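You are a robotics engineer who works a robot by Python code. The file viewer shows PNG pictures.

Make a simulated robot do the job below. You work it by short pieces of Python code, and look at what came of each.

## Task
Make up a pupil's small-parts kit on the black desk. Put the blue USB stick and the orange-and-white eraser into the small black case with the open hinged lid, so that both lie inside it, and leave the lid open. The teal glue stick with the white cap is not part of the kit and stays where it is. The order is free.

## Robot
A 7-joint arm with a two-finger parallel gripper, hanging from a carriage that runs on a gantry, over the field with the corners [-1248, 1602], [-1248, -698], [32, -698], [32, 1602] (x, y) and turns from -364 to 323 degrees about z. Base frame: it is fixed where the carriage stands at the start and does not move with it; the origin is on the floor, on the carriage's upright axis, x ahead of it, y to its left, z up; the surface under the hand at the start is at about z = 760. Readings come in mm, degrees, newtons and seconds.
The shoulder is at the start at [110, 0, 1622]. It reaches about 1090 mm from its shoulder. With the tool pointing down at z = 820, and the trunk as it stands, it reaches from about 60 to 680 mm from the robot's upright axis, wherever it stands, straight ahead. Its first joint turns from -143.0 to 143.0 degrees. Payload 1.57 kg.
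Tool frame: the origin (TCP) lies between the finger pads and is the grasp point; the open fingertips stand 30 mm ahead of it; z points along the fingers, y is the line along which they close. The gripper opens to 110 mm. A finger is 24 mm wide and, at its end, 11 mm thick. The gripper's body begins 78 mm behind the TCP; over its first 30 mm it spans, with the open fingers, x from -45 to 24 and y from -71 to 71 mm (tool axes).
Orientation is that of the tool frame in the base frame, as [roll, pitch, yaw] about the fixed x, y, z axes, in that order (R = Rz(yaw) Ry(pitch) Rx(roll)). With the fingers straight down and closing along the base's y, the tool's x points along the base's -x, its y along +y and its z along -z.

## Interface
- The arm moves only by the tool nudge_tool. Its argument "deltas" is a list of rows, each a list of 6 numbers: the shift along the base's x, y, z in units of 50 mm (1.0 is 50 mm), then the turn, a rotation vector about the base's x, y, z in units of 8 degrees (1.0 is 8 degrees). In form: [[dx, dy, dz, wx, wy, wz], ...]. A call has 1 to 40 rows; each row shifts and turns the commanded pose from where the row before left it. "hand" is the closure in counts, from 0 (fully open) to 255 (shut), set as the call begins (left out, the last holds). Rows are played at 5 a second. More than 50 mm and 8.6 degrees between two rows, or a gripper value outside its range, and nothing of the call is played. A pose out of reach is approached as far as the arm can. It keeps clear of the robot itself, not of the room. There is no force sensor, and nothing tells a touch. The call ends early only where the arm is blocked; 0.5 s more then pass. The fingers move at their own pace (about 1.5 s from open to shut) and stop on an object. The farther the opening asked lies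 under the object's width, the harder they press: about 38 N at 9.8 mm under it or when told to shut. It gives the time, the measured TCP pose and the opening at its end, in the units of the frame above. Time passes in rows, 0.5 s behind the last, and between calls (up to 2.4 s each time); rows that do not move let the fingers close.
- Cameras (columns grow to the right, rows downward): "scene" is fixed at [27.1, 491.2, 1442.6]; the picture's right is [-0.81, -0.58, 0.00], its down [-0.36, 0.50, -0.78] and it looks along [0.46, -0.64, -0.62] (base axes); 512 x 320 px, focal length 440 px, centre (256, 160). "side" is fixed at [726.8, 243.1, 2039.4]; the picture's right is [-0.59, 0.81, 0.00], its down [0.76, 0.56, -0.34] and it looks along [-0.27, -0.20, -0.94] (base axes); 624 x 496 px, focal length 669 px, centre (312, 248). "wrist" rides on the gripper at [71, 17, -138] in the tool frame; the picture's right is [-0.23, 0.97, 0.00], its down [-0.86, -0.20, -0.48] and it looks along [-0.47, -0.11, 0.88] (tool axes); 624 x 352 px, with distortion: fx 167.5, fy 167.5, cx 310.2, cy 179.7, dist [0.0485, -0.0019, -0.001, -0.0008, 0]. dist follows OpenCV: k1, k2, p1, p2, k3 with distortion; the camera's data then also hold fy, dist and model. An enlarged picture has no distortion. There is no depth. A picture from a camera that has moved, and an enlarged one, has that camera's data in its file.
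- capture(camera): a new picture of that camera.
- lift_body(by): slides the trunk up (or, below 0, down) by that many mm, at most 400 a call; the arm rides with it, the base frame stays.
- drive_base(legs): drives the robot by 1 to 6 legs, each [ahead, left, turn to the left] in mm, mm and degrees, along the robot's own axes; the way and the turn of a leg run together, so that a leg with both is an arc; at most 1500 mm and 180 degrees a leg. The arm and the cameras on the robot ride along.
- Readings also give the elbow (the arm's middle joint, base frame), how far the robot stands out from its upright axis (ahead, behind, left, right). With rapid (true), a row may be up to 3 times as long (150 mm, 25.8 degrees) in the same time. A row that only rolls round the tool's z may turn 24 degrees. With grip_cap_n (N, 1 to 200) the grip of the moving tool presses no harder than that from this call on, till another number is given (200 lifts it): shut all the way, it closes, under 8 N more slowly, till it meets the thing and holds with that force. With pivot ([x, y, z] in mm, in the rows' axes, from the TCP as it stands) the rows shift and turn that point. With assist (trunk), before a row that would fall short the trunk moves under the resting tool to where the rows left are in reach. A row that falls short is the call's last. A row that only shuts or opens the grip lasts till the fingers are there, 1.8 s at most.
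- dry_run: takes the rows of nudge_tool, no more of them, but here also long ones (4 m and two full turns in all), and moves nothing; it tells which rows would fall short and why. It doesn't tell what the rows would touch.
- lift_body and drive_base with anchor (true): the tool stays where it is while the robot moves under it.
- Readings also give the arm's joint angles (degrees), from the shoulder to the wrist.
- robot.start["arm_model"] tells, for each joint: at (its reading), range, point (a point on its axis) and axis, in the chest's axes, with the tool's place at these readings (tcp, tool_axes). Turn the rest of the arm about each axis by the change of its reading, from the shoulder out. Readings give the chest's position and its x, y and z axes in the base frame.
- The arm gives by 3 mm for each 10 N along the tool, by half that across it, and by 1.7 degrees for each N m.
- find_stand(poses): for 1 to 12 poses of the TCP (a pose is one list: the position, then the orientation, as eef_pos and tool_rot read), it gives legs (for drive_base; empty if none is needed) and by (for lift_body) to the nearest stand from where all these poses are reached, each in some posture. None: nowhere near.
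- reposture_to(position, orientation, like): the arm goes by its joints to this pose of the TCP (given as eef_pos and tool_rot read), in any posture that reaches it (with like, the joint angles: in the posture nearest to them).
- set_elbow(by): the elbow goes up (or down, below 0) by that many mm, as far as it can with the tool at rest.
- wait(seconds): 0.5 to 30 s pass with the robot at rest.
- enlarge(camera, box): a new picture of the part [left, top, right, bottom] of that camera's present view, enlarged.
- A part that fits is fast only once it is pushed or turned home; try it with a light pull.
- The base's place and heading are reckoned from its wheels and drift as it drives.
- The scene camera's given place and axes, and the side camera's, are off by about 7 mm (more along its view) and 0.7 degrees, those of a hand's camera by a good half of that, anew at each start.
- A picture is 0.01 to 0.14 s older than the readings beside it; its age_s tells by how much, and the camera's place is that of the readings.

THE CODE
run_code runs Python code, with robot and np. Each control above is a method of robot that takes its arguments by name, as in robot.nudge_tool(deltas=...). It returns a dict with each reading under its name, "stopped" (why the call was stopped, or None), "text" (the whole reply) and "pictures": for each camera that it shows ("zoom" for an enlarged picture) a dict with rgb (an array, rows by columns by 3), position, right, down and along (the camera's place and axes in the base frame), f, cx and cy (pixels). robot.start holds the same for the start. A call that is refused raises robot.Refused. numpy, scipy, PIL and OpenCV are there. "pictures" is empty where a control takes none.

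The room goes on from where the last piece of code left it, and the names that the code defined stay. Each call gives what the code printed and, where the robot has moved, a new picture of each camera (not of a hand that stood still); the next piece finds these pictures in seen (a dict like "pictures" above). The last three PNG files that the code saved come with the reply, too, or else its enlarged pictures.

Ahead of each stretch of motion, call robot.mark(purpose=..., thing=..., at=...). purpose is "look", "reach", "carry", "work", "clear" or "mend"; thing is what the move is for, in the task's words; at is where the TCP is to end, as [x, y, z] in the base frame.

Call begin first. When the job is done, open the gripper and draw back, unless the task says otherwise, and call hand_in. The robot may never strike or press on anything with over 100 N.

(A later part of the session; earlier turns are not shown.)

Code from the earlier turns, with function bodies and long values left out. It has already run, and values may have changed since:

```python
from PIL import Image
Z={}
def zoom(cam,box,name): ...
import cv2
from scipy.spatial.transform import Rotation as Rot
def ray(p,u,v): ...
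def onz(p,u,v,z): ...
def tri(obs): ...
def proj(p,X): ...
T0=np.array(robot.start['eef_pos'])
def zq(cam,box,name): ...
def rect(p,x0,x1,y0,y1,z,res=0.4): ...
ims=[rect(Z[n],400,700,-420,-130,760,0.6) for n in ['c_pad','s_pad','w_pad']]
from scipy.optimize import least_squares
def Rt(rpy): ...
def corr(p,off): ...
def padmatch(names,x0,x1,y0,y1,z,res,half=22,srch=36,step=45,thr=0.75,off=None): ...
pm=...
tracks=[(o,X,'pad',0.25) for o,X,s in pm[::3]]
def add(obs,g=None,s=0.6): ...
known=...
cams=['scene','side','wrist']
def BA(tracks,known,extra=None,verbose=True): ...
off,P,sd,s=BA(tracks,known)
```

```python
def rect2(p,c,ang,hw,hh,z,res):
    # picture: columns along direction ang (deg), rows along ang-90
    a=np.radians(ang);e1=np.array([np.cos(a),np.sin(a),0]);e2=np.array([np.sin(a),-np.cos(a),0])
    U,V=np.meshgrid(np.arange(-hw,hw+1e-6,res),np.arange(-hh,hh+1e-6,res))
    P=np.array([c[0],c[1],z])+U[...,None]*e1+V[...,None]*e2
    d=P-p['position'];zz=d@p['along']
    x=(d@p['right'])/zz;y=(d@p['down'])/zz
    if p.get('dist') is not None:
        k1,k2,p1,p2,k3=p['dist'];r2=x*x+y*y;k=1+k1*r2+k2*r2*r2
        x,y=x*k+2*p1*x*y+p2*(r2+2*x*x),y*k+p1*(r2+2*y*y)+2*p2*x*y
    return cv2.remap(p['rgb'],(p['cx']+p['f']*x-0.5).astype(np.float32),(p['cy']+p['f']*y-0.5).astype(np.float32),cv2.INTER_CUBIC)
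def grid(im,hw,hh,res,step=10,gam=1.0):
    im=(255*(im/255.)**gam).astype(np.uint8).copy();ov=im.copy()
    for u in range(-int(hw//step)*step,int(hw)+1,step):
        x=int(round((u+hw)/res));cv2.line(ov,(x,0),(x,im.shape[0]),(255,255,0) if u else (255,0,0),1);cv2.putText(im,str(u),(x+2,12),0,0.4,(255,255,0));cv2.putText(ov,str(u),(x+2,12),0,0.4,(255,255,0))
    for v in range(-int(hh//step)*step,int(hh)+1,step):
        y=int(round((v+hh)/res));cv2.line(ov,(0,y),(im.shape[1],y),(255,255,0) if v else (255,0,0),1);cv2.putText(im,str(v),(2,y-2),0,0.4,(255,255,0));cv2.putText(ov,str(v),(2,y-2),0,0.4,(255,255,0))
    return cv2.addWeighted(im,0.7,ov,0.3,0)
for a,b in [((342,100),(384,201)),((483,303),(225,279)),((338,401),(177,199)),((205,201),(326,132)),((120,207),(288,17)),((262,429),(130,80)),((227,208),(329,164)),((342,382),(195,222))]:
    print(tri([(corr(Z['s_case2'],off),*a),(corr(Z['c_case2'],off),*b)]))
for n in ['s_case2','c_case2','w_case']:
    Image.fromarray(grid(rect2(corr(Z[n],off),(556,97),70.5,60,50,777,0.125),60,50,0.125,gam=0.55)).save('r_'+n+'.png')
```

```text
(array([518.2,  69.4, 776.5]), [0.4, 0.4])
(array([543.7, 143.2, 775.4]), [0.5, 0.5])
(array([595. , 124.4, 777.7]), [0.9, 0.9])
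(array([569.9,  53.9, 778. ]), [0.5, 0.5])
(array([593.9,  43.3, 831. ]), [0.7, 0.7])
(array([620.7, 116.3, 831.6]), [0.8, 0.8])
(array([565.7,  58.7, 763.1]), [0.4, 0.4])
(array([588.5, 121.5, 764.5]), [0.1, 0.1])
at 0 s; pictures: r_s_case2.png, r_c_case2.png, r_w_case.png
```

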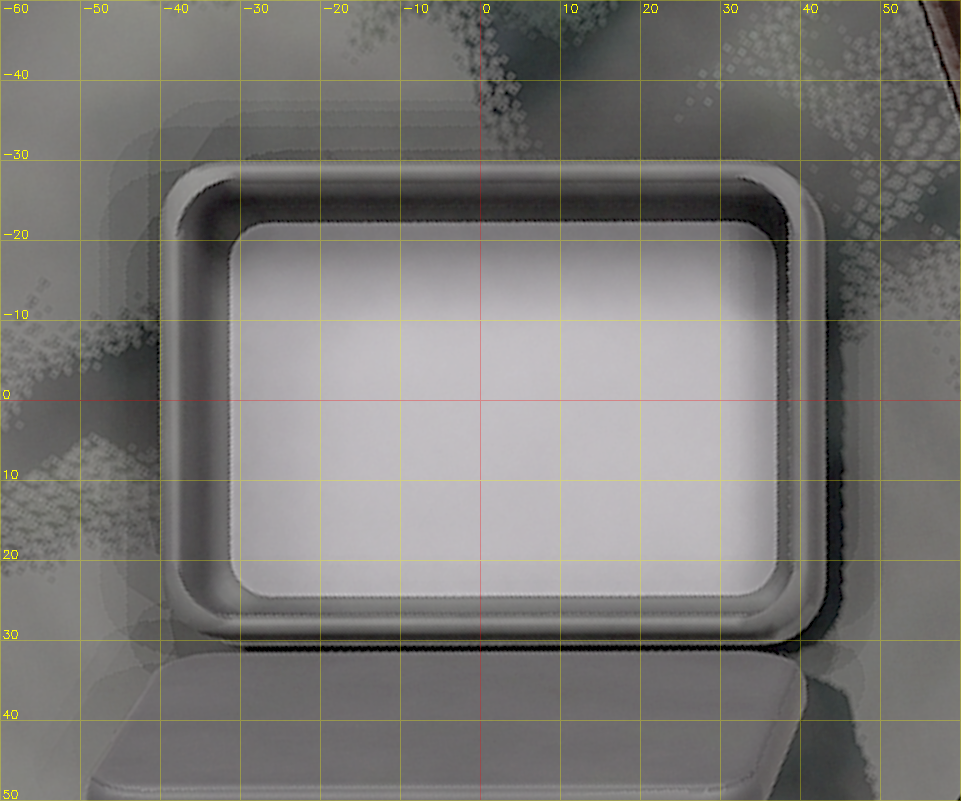

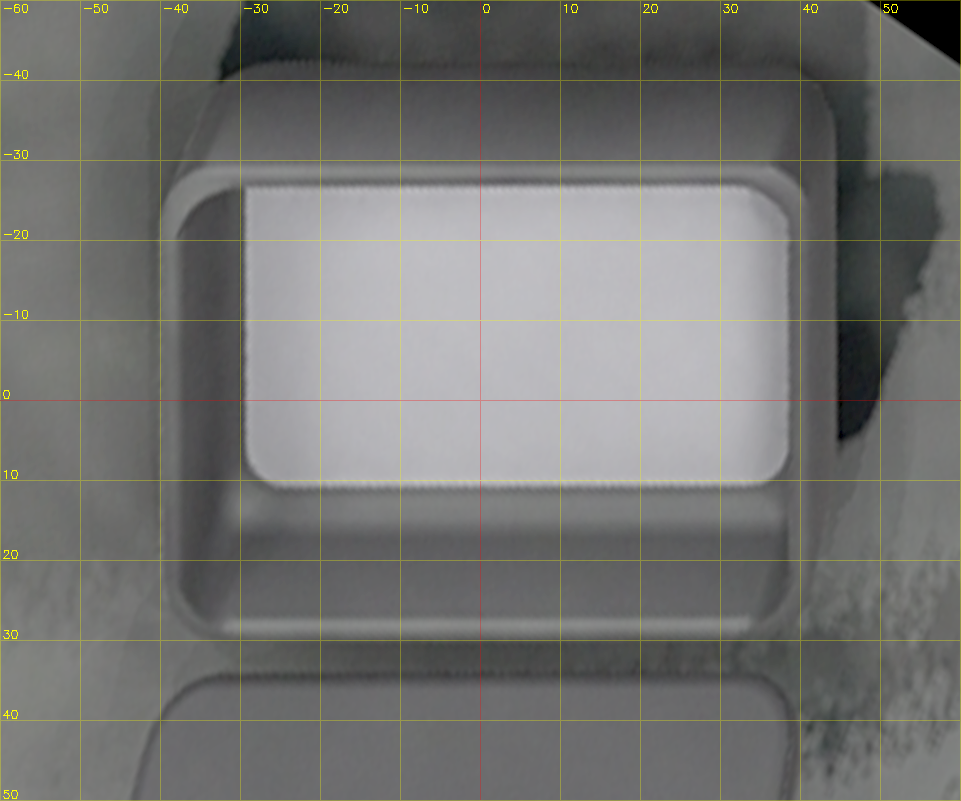

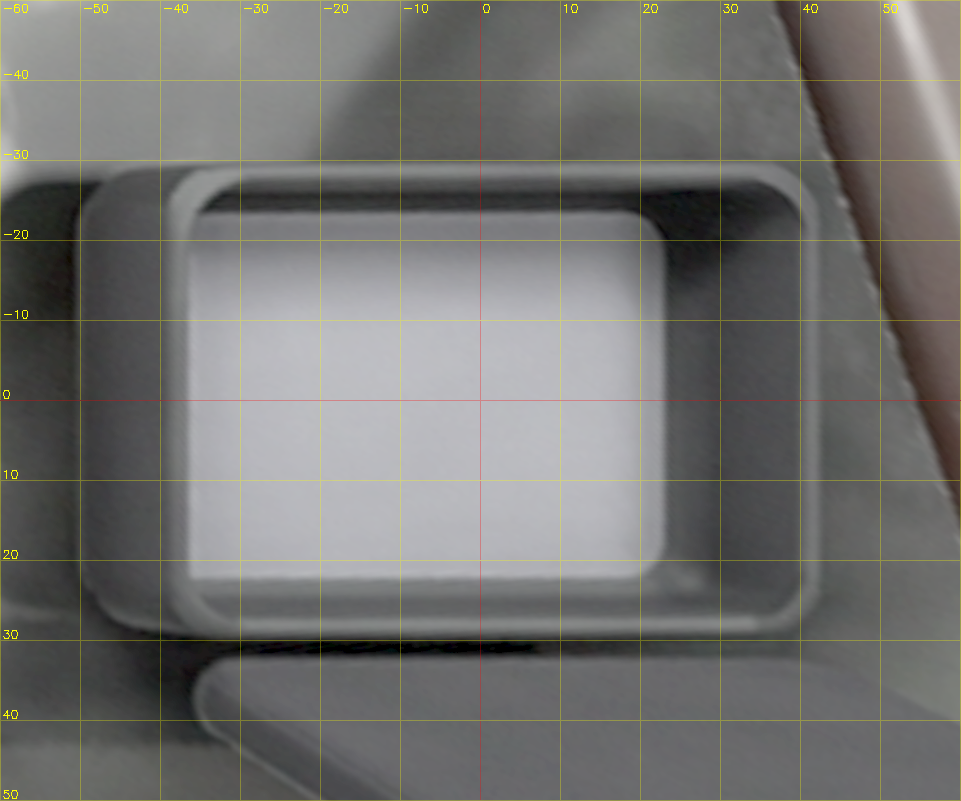

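```python
ims=[grid(rect2(corr(Z[n],off),(362.5,-174.5),35.8,40,22,772,0.125),40,22,0.125,gam=1) for n in ['s_er','c_er','w_er']]
Image.fromarray(np.vstack(ims)).save('r_er.png')
ims=[grid(rect2(corr(Z[n],off),(698,136),12.3,40,22,767,0.125),40,22,0.125,gam=1) for n in ['s_usb','c_usb','w_case']]
Image.fromarray(np.vstack(ims)).save('r_usb.png')
def rpy(phi): return [180,0,phi+90]
poses=[[362.5,-174.5,797]+rpy(35.8),[362.5,-174.5,870]+rpy(35.8),[569,93,808]+rpy(70.5),[569,93,890]+rpy(70.5),[692,135,793]+rpy(102.3),[692,135,880]+rpy(102.3),[545,101,808]+rpy(160.5),[545,101,920]+rpy(160.5)]
print(robot.find_stand(poses=poses))
for n,cam,uv,z in [('mug rim','side',(197,130),855),('mug handle','side',(199,170),820),('glue top','side',(346,288),850),('org','side',(312,165),860),('org','side',(352,200),860),('pens','side',(385,210),890)]:
    p=dict(robot.start['pictures'][cam]);p['cam']=cam
    print(n,onz(corr(p,off),*uv,z))
ps=dict(robot.start['pictures']['side'],cam='side');pc=dict(robot.start['pictures']['scene'],cam='scene')
print('glue',tri([(corr(ps,off),346,287),(corr(pc,off),212,226)]))
print('mug',tri([(corr(ps,off),197,130),(corr(pc,off),363,131)]))
```

```text
{'stopped': None, 'text': 'legs: [[28.6, 0.0, 0.0]]\nby: -100.0', 'legs': [[28.6, 0.0, 0.0]], 'by': -100.0, 'pictures': {}}
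mug rim [ 320.4 -339.5  855. ]
mug handle [ 376.3 -295.3  820. ]
glue top [410.8  89.4 850. ]
org [ 249.1 -107.   860. ]
org [263.8  -1.3 860. ]
pens [256.   65.9 890. ]
glue (array([412.1,  90.2, 858.9]), [0.9, 0.9])
mug (array([ 322.2, -337.4,  857.3]), [1.2, 1.2])
at 0 s; pictures: scene, wrist, side, r_er.png, r_usb.png
```

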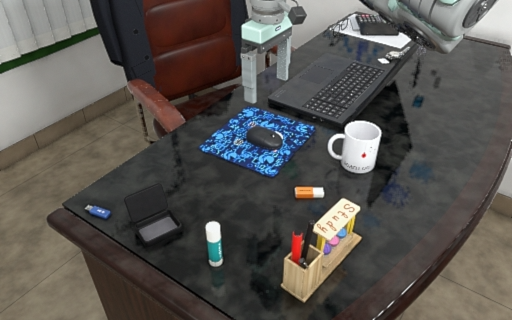

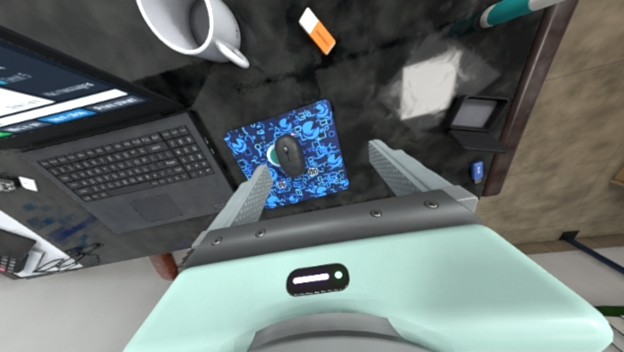

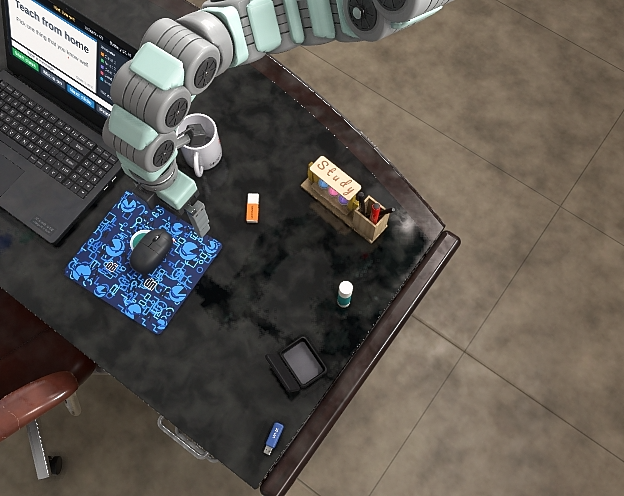

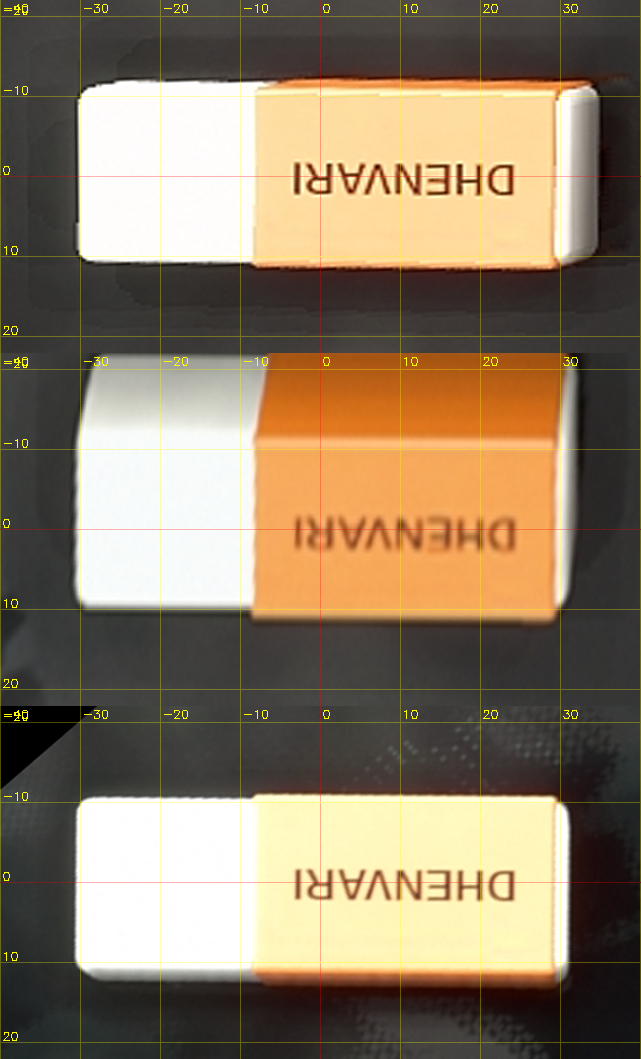

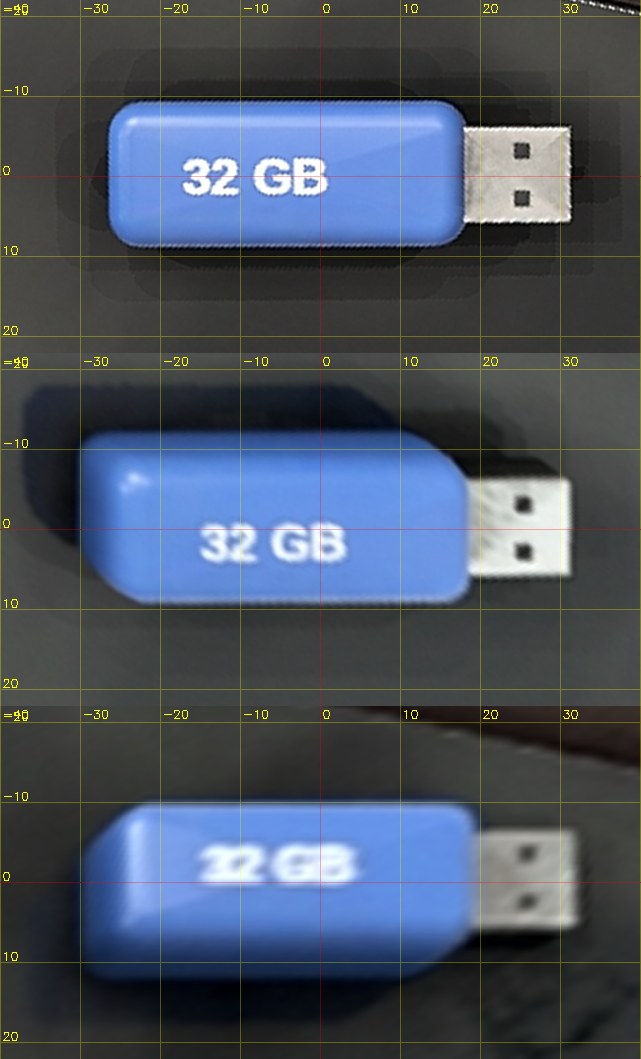

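```python
def Rphi(phi): return Rt(rpy(phi))
def rows_between(p0,R0,p1,R1,n=1):
    d=(np.array(p1,float)-p0)/50/n;w=np.degrees(Rot.from_matrix(R1@R0.T).as_rotvec())/8/n
    return [list(d)+list(w)]*n
route=[([362.8,-174.3,850],35.8),([362.8,-174.3,797],35.8),([375,-160,850],38),([560,60,860],70.5),([569,93,808],70.5),([569,93,885],70.5),([694,135,880],102.3),([694,135,793],102.3),([694,135,880],102.3),([545,101,880],160.5),([545,101,808],160.5),([545,101,930],160.5)]
for D in [0,60,100,140,180]:
    p=T0.copy();R=Rt(robot.start['tool_rot']);rows=[]
    for q,ph in route:
        q=np.array(q,float)+[0,0,D];rows+=rows_between(p,R,q,Rphi(ph));p=q;R=Rphi(ph)
    r=robot.dry_run(deltas=rows)
    print(D,r['text'])
```

```text
0 would fall short: row 8, 9 (row 8: the arm can't take that pose from this posture; short by 66.0 mm and 0.0 degrees; another posture of the arm reaches the last pose; with assist the robot looks for a place from which the rows are in reach)
60 would fall short: row 8 (row 8: the arm can't take that pose from this posture; short by 10.0 mm and 0.0 degrees; another posture of the arm reaches the last pose; with assist the robot looks for a place from which the rows are in reach)
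100 every row is in reach
140 every row is in reach
180 would fall short: row 1, 3, 12 (row 1: joint 3, 4 at its end (1 is at the shoulder); short by 9.0 mm and 3.0 degrees; the last pose is in reach with the trunk moved by 50.0 mm; with assist the robot looks for a place from which the rows are in reach)
at 0 s; pictures: scene, wrist, side
```

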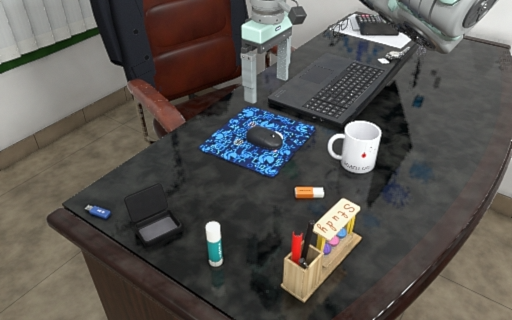

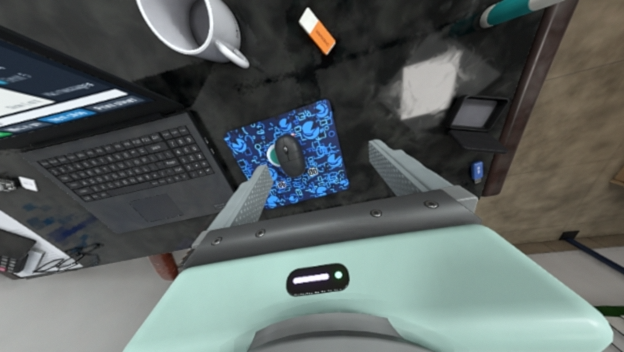

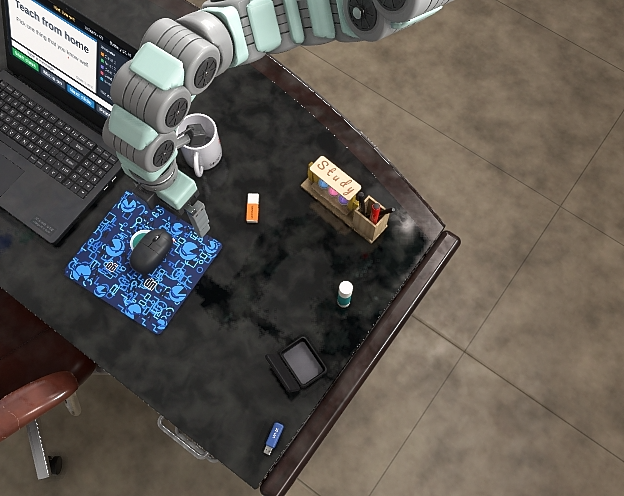

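```python
from scipy.interpolate import PchipInterpolator
LOG=[]
def show(r):
    print({k:r[k] for k in ['stopped','time','eef_pos','tool_rot','grip_width','joint angles','elbow','chest position']});LOG.append(r)
def hand_for(w): return int(round(255*(1-w/110)))
def plan(p0,ph0,wps,vmax=32,wmax=7.5,nmin=2):
    # smooth path through waypoints (x,y,z,phi); eased at both ends
    Q=np.array([list(p0)+[ph0]]+[list(w) for w in wps],float)
    L=np.maximum(np.linalg.norm(np.diff(Q[:,:3],axis=0),axis=1)/vmax,np.abs(np.diff(Q[:,3]))/wmax)
    s=np.concatenate([[0],np.cumsum(L)]);f=PchipInterpolator(s,Q,axis=0)
    n=max(nmin,int(np.ceil(s[-1]))+1)
    while True:
        w=np.ones(n)
        if n>=3: w[0]=w[-1]=0.5
        t=np.concatenate([[0],np.cumsum(w)])/w.sum()*s[-1]
        D=np.diff(f(t),axis=0)
        if np.linalg.norm(D[:,:3],axis=1).max()<=48 and np.abs(D[:,3]).max()<=8: break
        n+=1
    return [[d[0]/50,d[1]/50,d[2]/50,0,0,d[3]/8] for d in D.tolist()],f(t)
robot.mark(purpose='reach',thing='orange-and-white eraser',at=[362.8,-174.3,797])
r=robot.lift_body(by=-110);show(r)
cmd=np.array(r['eef_pos'],float);cph=90.0
def go(wps,hand=None,vmax=32,wmax=7.5,nmin=2,pre=0,post=0,**kw):
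    global cmd,cph
    rows,path=plan(cmd,cph,wps,vmax,wmax,nmin)
    rows=[[0]*6]*pre+rows+[[0]*6]*post
    if hand is not None: kw['hand']=hand
    r=robot.nudge_tool(deltas=rows,**kw);show(r)
    cmd=np.array(wps[-1][:3],float);cph=wps[-1][3]
    print('rows',len(rows),'err',np.array(r['eef_pos'])-cmd)
    return r
if r['stopped'] is None:
    r=go([(400,-184,862,47),(362.8,-174.3,828,35.8)],hand=hand_for(80))
```

```text
{'stopped': None, 'time': 1.9, 'eef_pos': [504.6, -211.5, 885.9], 'tool_rot': [-180.0, 0.1, 180.0], 'grip_width': 109.8, 'joint angles': [14.7, 5.8, 25.9, 27.0, 58.1, -39.3, 1.4], 'elbow': [289.6, -217.6, 1122.6], 'chest position': [-0.2, -1.2, 1426.8]}
{'stopped': None, 'time': 4.2, 'eef_pos': [364.2, -173.9, 827.7], 'tool_rot': [179.7, 0.1, 126.0], 'grip_width': 80.1, 'joint angles': [33.3, -1.6, 30.4, 33.7, 65.1, -35.4, 60.8], 'elbow': [145.0, -200.0, 1098.0], 'chest position': [0.1, 0.5, 1427.6]}
rows 9 err [ 1.4  0.4 -0.3]
at 4 s; pictures: scene, wrist, side
```

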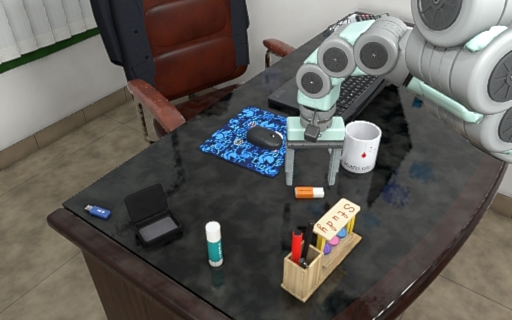

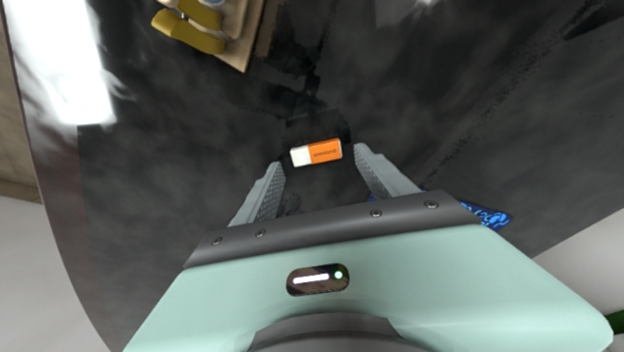

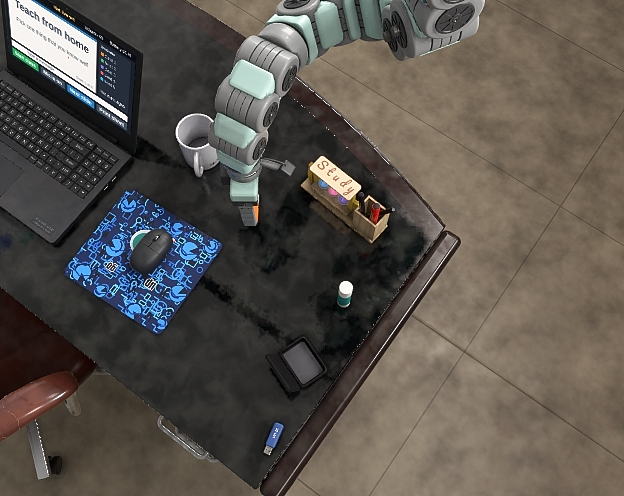

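```python
def zc(cam,box,name):
    p=zq(cam,box,name);p['cam']=cam;return p
def fingers(name,r,w=None,S=2,extra=[]):
    p=corr(Z[name],off);T=np.array(r['eef_pos']);R=Rt(r['tool_rot']);w=r['grip_width'] if w is None else w
    im=cv2.resize(Z[name]['rgb'],None,fx=S,fy=S,interpolation=cv2.INTER_CUBIC)
    for sy in (-1,1):
        pts=[proj(p,T+R@np.array([a,sy*b,30]))*S for a,b in [(-12,w/2),(12,w/2),(12,w/2+11),(-12,w/2+11)]]
        cv2.polylines(im,[np.array(pts).round().astype(np.int32)],True,(255,0,0),1)
    for poly in extra:
        cv2.polylines(im,[np.array([proj(p,X)*S for X in poly]).round().astype(np.int32)],True,(0,255,0),1)
    Image.fromarray(im).save(name+'_o.png')
def box(c,ang,u0,u1,v0,v1,z):
    a=np.radians(ang);e1=np.array([np.cos(a),np.sin(a),0]);e2=np.array([np.sin(a),-np.cos(a),0]);c=np.array([c[0],c[1],z])
    return [c+u*e1+v*e2 for u,v in [(u0,v0),(u1,v0),(u1,v1),(u0,v1)]]
r1=r
zc('wrist',[260,120,380,188],'w1');zc('scene',[270,155,355,208],'c1');zc('side',[200,165,304,248],'s1')
E=[box((362.5,-174.5),35.8,-8.2,29.4,-11,11,772)]
for n in ['w1','c1','s1']: fingers(n,r1,extra=E)
```

```text
at 4 s; pictures: w1_o.png, c1_o.png, s1_o.png
```

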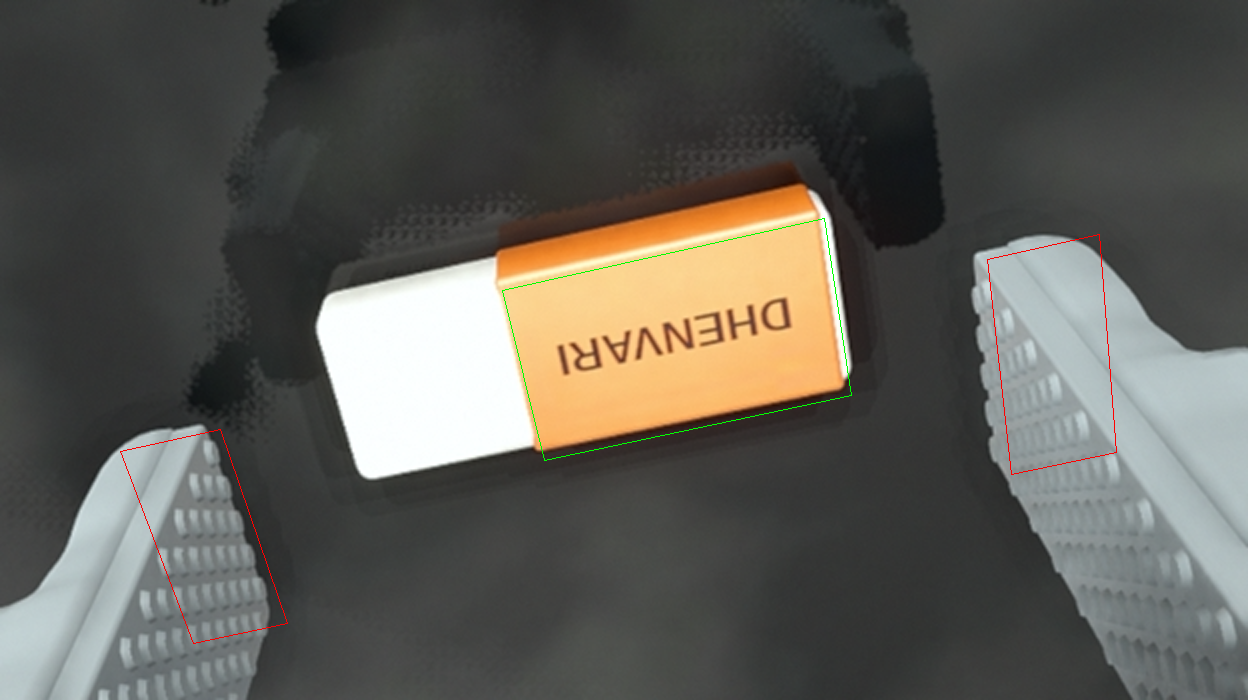

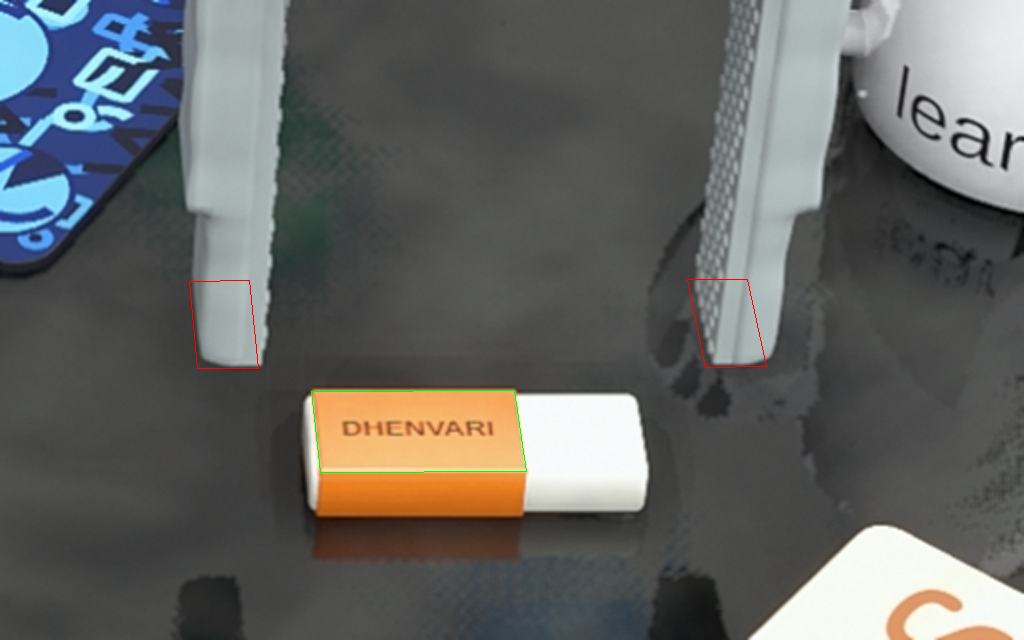

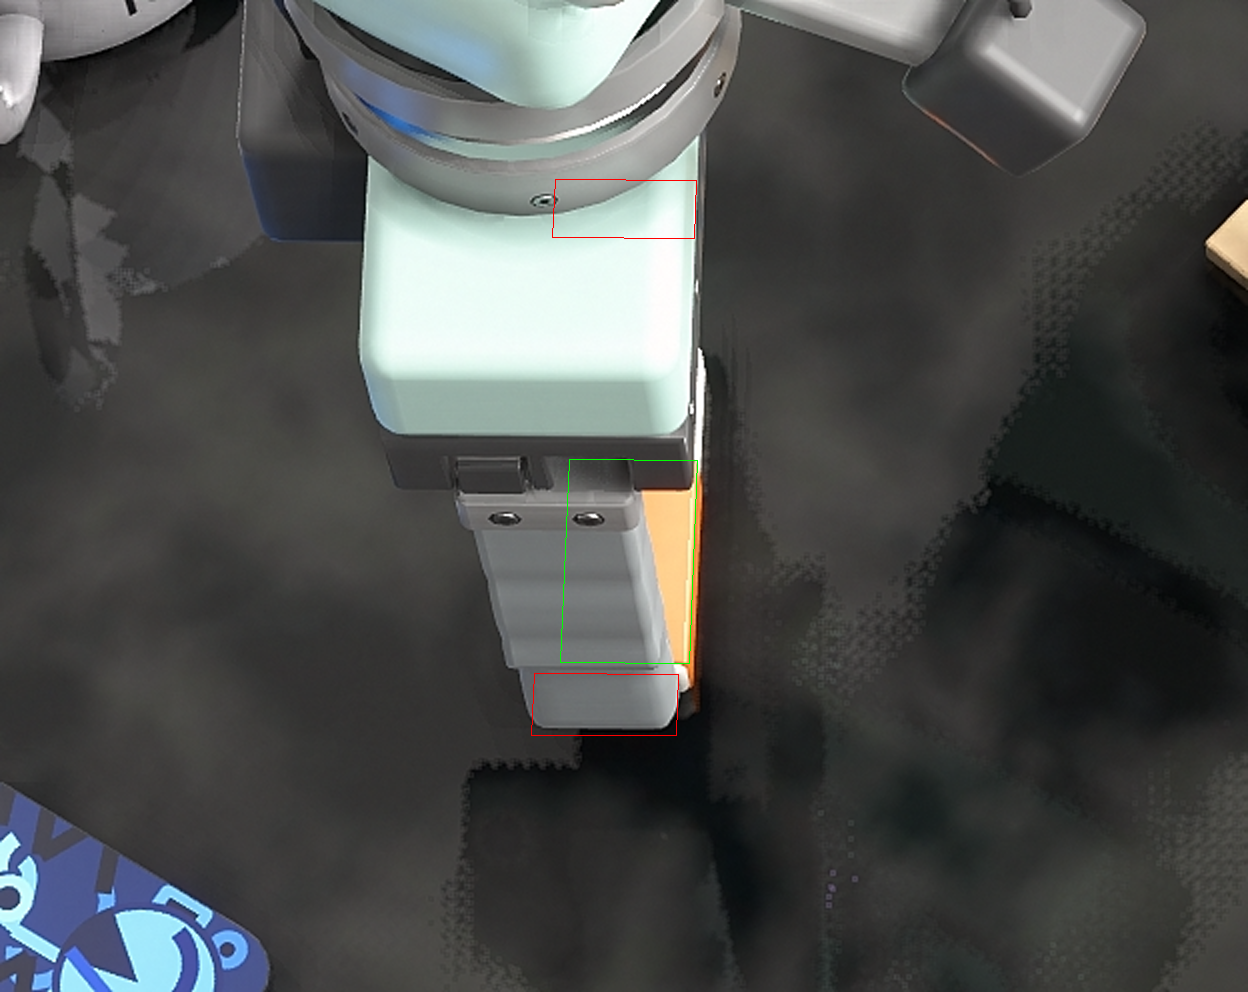

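```python
def tp(r,v): return np.array(r['eef_pos'])+Rt(r['tool_rot'])@np.array(v,float)
base=len(pm[::3])
for i,uv in zip([2,3,4,5],[(537,451),(501,287),(845,388),(820,213)]):
    tracks[base+i][0].append(('w1',uv[0]/2,uv[1]/2))
known+=[('w1',206/2,426/2,tp(r1,[11.7,-40.8,30]),0.4),('w1',974/2,253/2,tp(r1,[11.7,40.8,30]),0.4),
        ('c1',260/2,366/2,tp(r1,[11.7,40.8,30]),0.6),('c1',713/2,364/2,tp(r1,[11.7,-40.8,30]),0.6),('s1',603/2,730/2,tp(r1,[0,50.3,30]),0.8)]
off,P,sd,s=BA(tracks,known)
for a,b in zip(P[-10:],sd[-10:]): print(a,b)
print(s.fun[-20:])
c=corr(Z['c1'],off)
for zd in [758,759,760,761,762]:
    X=tp(r1,[-12,45,30]);X[2]=2*zd-X[2]
    Y=tp(r1,[-12,-45,30]);Y[2]=2*zd-Y[2]
    print(zd,proj(c,X)*2,proj(c,Y)*2)
print('centre of sleeve',P[base+2:base+6].mean(0))
```

```text
scene [-0.2, 0.51, 17.38, 0.02, -0.23, 0.2]
side [-0.67, 5.18, 3.89, 0.2, 0.08, 0.01]
wrist [-6.49, 1.46, -1.01, -0.38, -0.35, -0.05]
{'er': (np.float64(772.7), np.float64(0.8)), 'floor': (np.float64(766.7), np.float64(1.2)), 'pad': (np.float64(763.6), np.float64(0.7)), 'scr': (np.float64(1065.7), np.float64(0.8))} rms 0.6421767610434994
[690.5 135.1 769. ] [1.1 1.1 1.2]
[723.5 142.2 767.5] [1.1 1.2 1.1]
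[ 362.2 -187.4  772.6] [0.4 0.6 0.8]
[ 349.9 -169.5  772.7] [0.4 0.6 0.8]
[ 392.7 -165.6  772.7] [0.4 0.5 0.8]
[ 380.5 -147.7  772.7] [0.4 0.5 0.8]
[567.   61.4 766.8] [1.1 1.1 1.2]
[589.3 122.6 766.7] [1.  1.  1.2]
[ 511.  -137.9 1065.7] [0.7 0.8 0.8]
[ 498.  -137.9 1065.7] [0.6 0.8 0.8]
[-2.3 -0.3 -0.6 -1.1  0.   0.4  1.3 -0.  -0.5 -0.9 -0.   0.7  2.2  0.7 -0.6  0.3 -0.3  0.4 -0.5 -0.4]
758 [209.1 595.6] [676.9 590.2]
759 [209.5 588.1] [677.9 582.7]
760 [209.9 580.6] [678.9 575.2]
761 [210.3 573.1] [679.9 567.6]
762 [210.8 565.5] [680.9 560. ]
centre of sleeve [ 371.4 -167.5  772.7]
at 4 s; pictures: none, as the robot has not moved
```

```python
def uv(u,v,z=0,c=None,ang=None):
    c=CASE if c is None else c;ang=CANG if ang is None else ang
    a=np.radians(ang);return np.array([c[0]+u*np.cos(a)+v*np.sin(a),c[1]+u*np.sin(a)-v*np.cos(a),z])
CASE=(556.9,98.4);CANG=70.5
cmd=np.array(r1['eef_pos']);cph=36.0
robot.mark(purpose='reach',thing='orange-and-white eraser',at=[363.0,-173.5,797.3])
r=go([(363.0,-173.5,797.3,35.6)],vmax=14)
if r['stopped'] is None:
    r=robot.nudge_tool(deltas=[[0]*6],hand=255,grip_cap_n=14);show(r);rg=r
    zc('wrist',[260,120,380,188],'w2');zc('scene',[270,160,355,213],'c2')
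    fingers('w2',r);fingers('c2',r)
    if 57<r['grip_width']<64:
        tgt=uv(0,14,830)
        robot.mark(purpose='carry',thing='orange-and-white eraser',at=uv(0,14,808.5).round(1).tolist())
        r=go([(366,-169,825,36),(450,-62,858,50),(tgt[0]-18,tgt[1]-25,848,68),(tgt[0],tgt[1],830,70.5)],vmax=30)
```

```text
{'stopped': None, 'time': 5.4, 'eef_pos': [363.1, -174.1, 795.8], 'tool_rot': [179.7, 0.0, 125.5], 'grip_width': 80.1, 'joint angles': [27.1, -2.7, 30.3, 31.8, 61.3, -33.5, 60.0], 'elbow': [145.5, -194.4, 1083.9], 'chest position': [-0.0, 0.6, 1427.6]}
rows 4 err [ 0.1 -0.6 -1.5]
{'stopped': None, 'time': 7.7, 'eef_pos': [363.6, -174.5, 796.2], 'tool_rot': [179.7, 0.1, 125.5], 'grip_width': 61.3, 'joint angles': [27.1, -2.7, 30.3, 31.9, 61.3, -33.4, 60.0], 'elbow': [146.0, -192.4, 1086.4], 'chest position': [0.1, 0.5, 1427.6]}
{'stopped': None, 'time': 11.1, 'eef_pos': [567.6, 94.8, 829.4], 'tool_rot': [-179.9, -0.1, 160.4], 'grip_width': 28.2, 'joint angles': [-37.1, 5.1, 28.2, 22.2, 56.0, -34.9, 55.6], 'elbow': [392.2, -31.6, 1107.7], 'chest position': [-0.7, 0.2, 1427.2]}
rows 14 err [-2.5  1.1 -0.6]
at 11 s; pictures: scene, wrist, side, w2_o.png, c2_o.png
```

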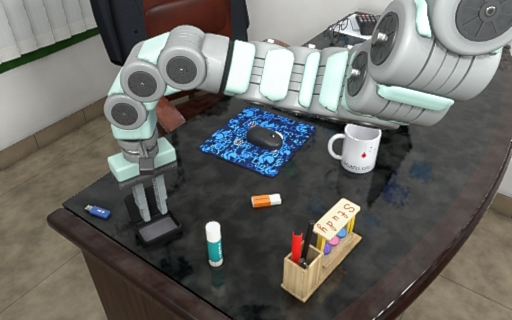

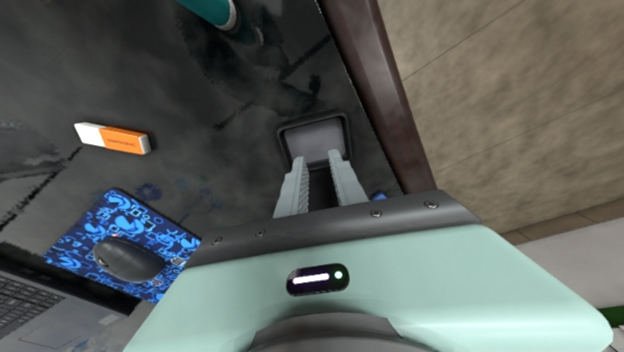

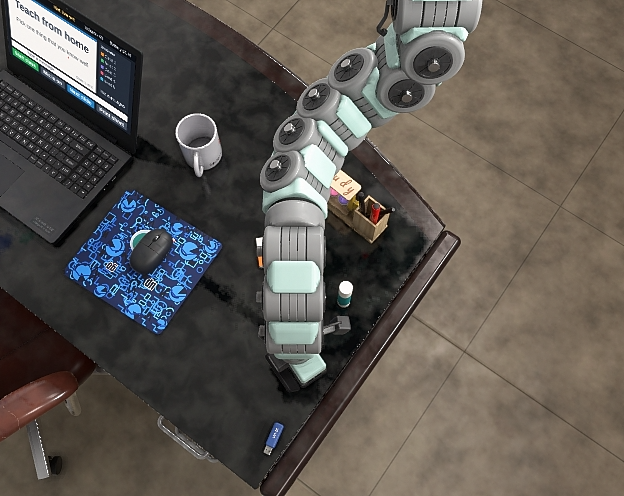

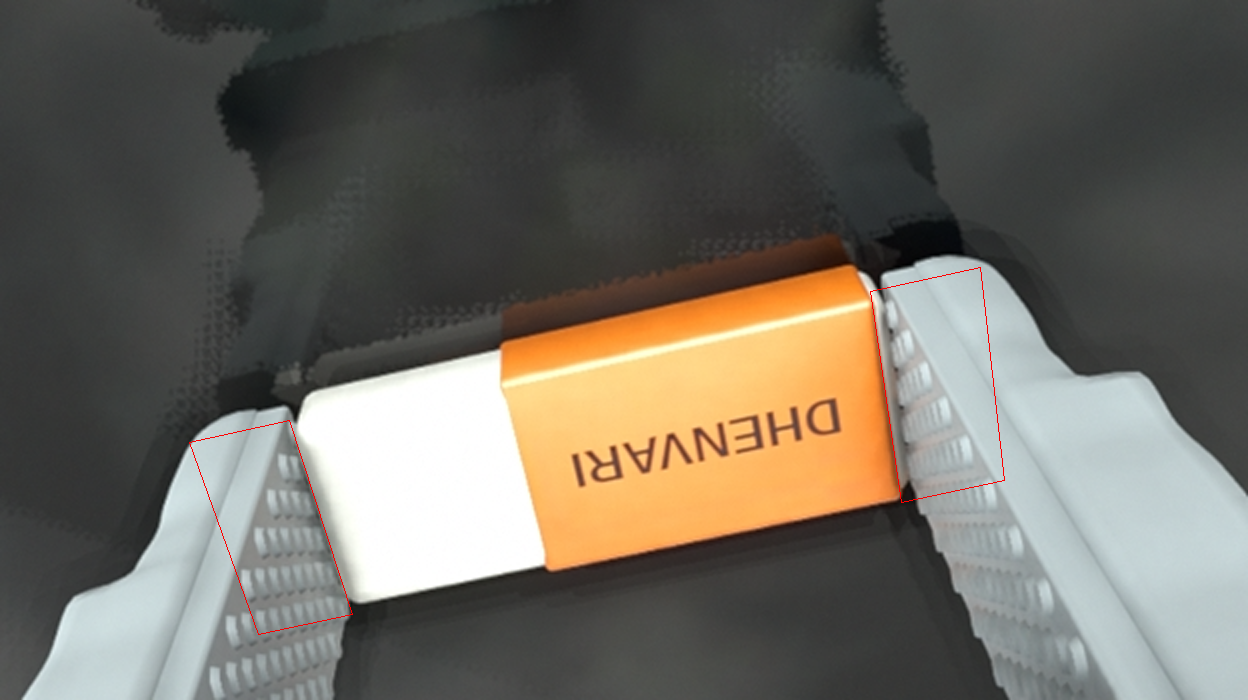

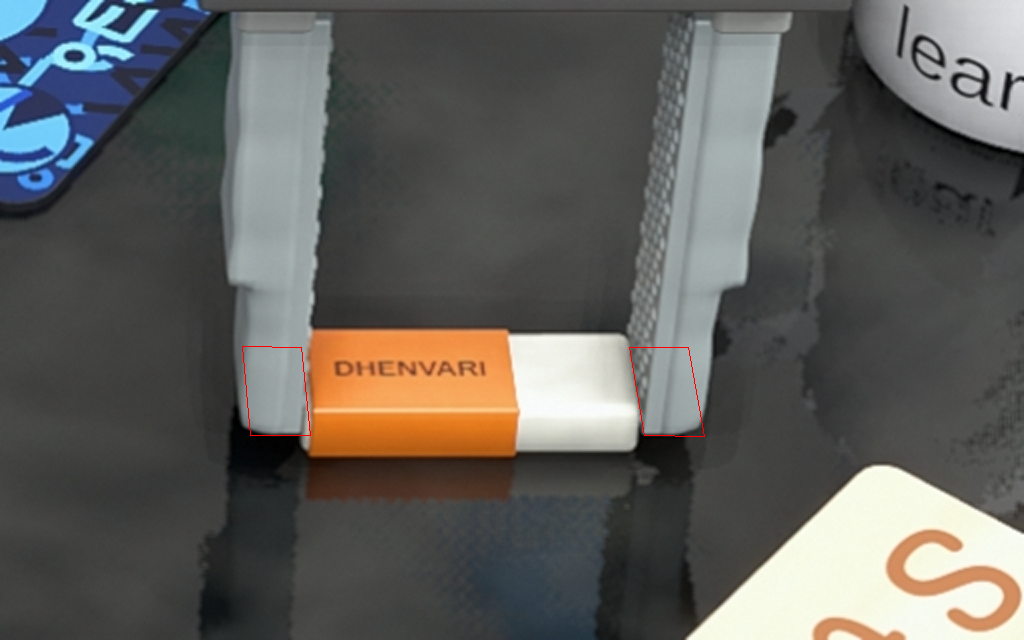

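```python
r3=r
print(r3['text'])
q=robot.capture(camera='wrist');print(q['text'])
zc('wrist',[255,100,375,200],'w3');zc('wrist',[60,105,170,170],'w3e');zc('scene',[225,175,310,228],'c3e');zc('scene',[110,175,196,252],'c3');zc('side',[215,210,319,293],'s3e')
Image.fromarray(cv2.resize(Z['c3e']['rgb'],None,fx=2,fy=2,interpolation=cv2.INTER_CUBIC)).save('a.png')
Image.fromarray(cv2.resize(Z['w3e']['rgb'],None,fx=2,fy=2,interpolation=cv2.INTER_CUBIC)).save('b.png')
fingers('w3',r3,extra=[box(CASE,CANG,-38,38,-27,27,777.5)])
```

```text
time: 11.1
eef_pos: [567.6, 94.8, 829.4]
tool_rot: [-179.9, -0.1, 160.4]
grip_width: 28.2
joint angles: [-37.1, 5.1, 28.2, 22.2, 56.0, -34.9, 55.6]
elbow: [392.2, -31.6, 1107.7]
joints allow a turn about the tool's z of: [120.0, -230.0]
trunk travel left (down, up): [-365.0, 230.0]
robot x, y, heading: [-1.9, 0.0, 0.2]
stands out: [635.0, 140.0, 160.0, 133.0]
chest position: [-0.7, 0.2, 1427.2]
chest axes: [[1.0, 0.0, 0.0001], [0.0, 1.0, 0.0001], [-0.0001, -0.0001, 1.0]]
taken
at 12 s; pictures: a.png, b.png, w3_o.png
```

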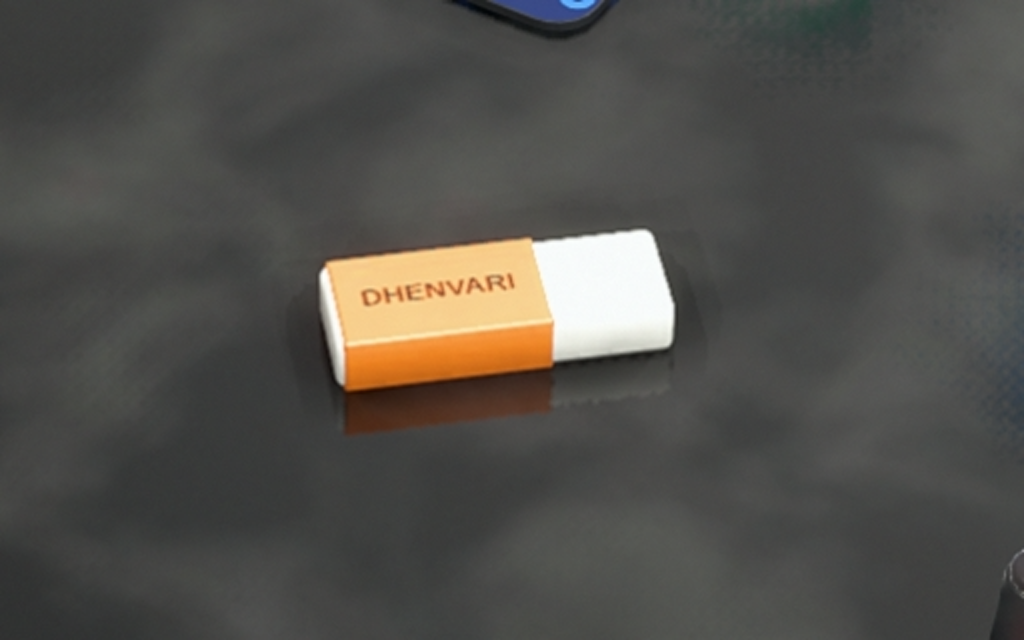

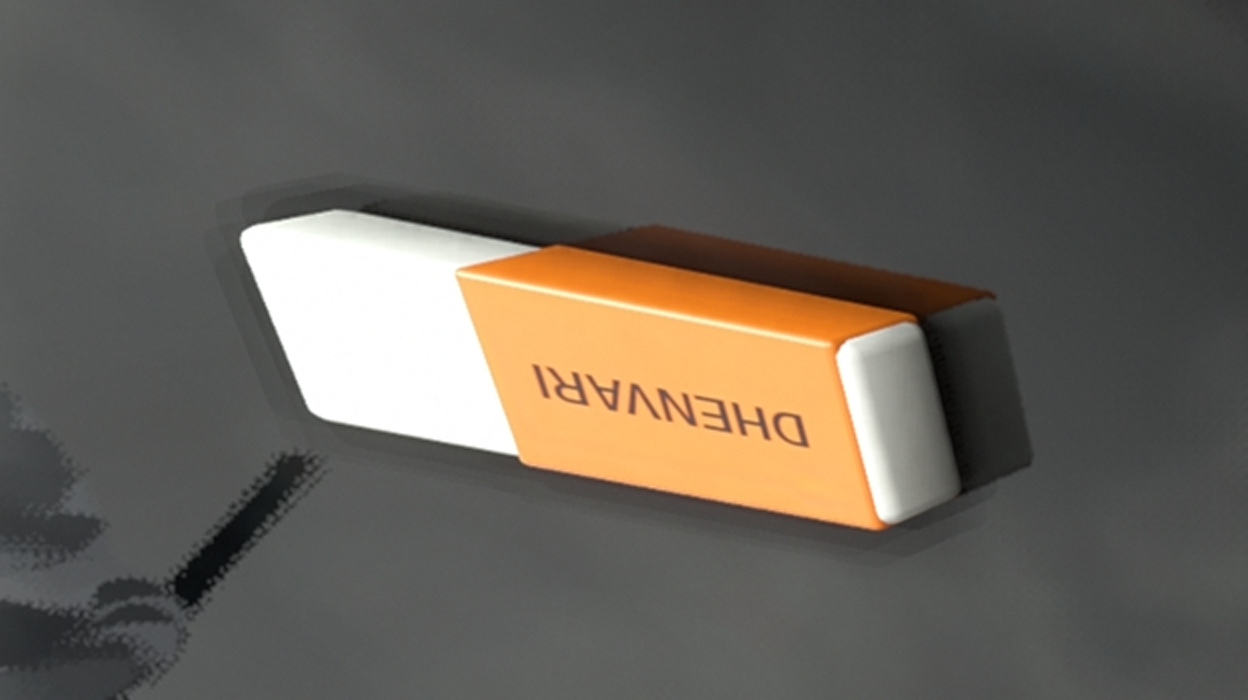

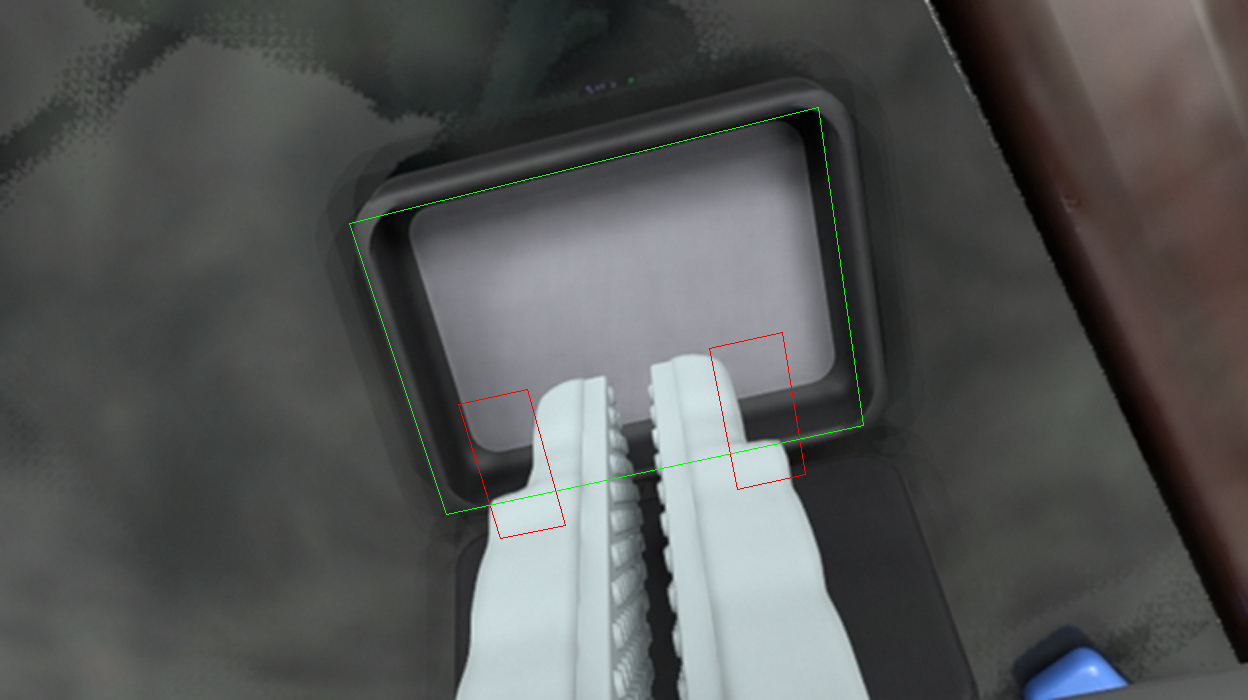

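```python
Image.fromarray(grid(rect2(corr(Z['w3'],off),CASE,70.5,60,50,777.5,0.125),60,50,0.125,gam=0.55)).save('a.png')
ims=[grid(rect2(corr(Z[n],off),CASE,70.5,50,36,zf,0.2),50,36,0.2,gam=0.7) for zf in (764.3,) for n in ['w3','s_case2','c_case2','w_case']]
Image.fromarray(np.vstack([np.hstack(ims[:2]),np.hstack(ims[2:])])).save('b.png')
ims=[grid(rect2(corr(Z[n],off),(698.8,136.9),12.3,50,55,760.5,0.2),50,55,0.2,gam=0.7) for n in ['s_usb','c_usb','w_case']]
Image.fromarray(np.hstack(ims)).save('c.png')
for a,b in [((327,261),(878,528)),((531,238),(522,461)),((552,320),(458,272)),((344,344),(834,348))]:
    print(tri([(corr(Z['c3e'],off),a[0]/2,a[1]/2),(corr(Z['w3e'],off),b[0]/2,b[1]/2)]),onz(corr(Z['c3e'],off),a[0]/2,a[1]/2,772.6),onz(corr(Z['w3e'],off),b[0]/2,b[1]/2,772.6))
```

```text
(array([455.4, -84.2, 770.9]), [1.2, 1.2]) [455.1 -84.3 772.6] [455.8 -80.7 772.6]
(array([ 428.7, -110.9,  770.7]), [1.2, 1.2]) [ 428.3 -110.8  772.6] [ 429.5 -106.9  772.6]
(array([413.6, -95.4, 770.7]), [1.1, 1.1]) [413.1 -95.2 772.6] [414.6 -91.5 772.6]
(array([440.5, -68.8, 770.7]), [1.1, 1.1]) [439.9 -68.7 772.6] [441.2 -65.5 772.6]
at 12 s; pictures: a.png, b.png, c.png
```

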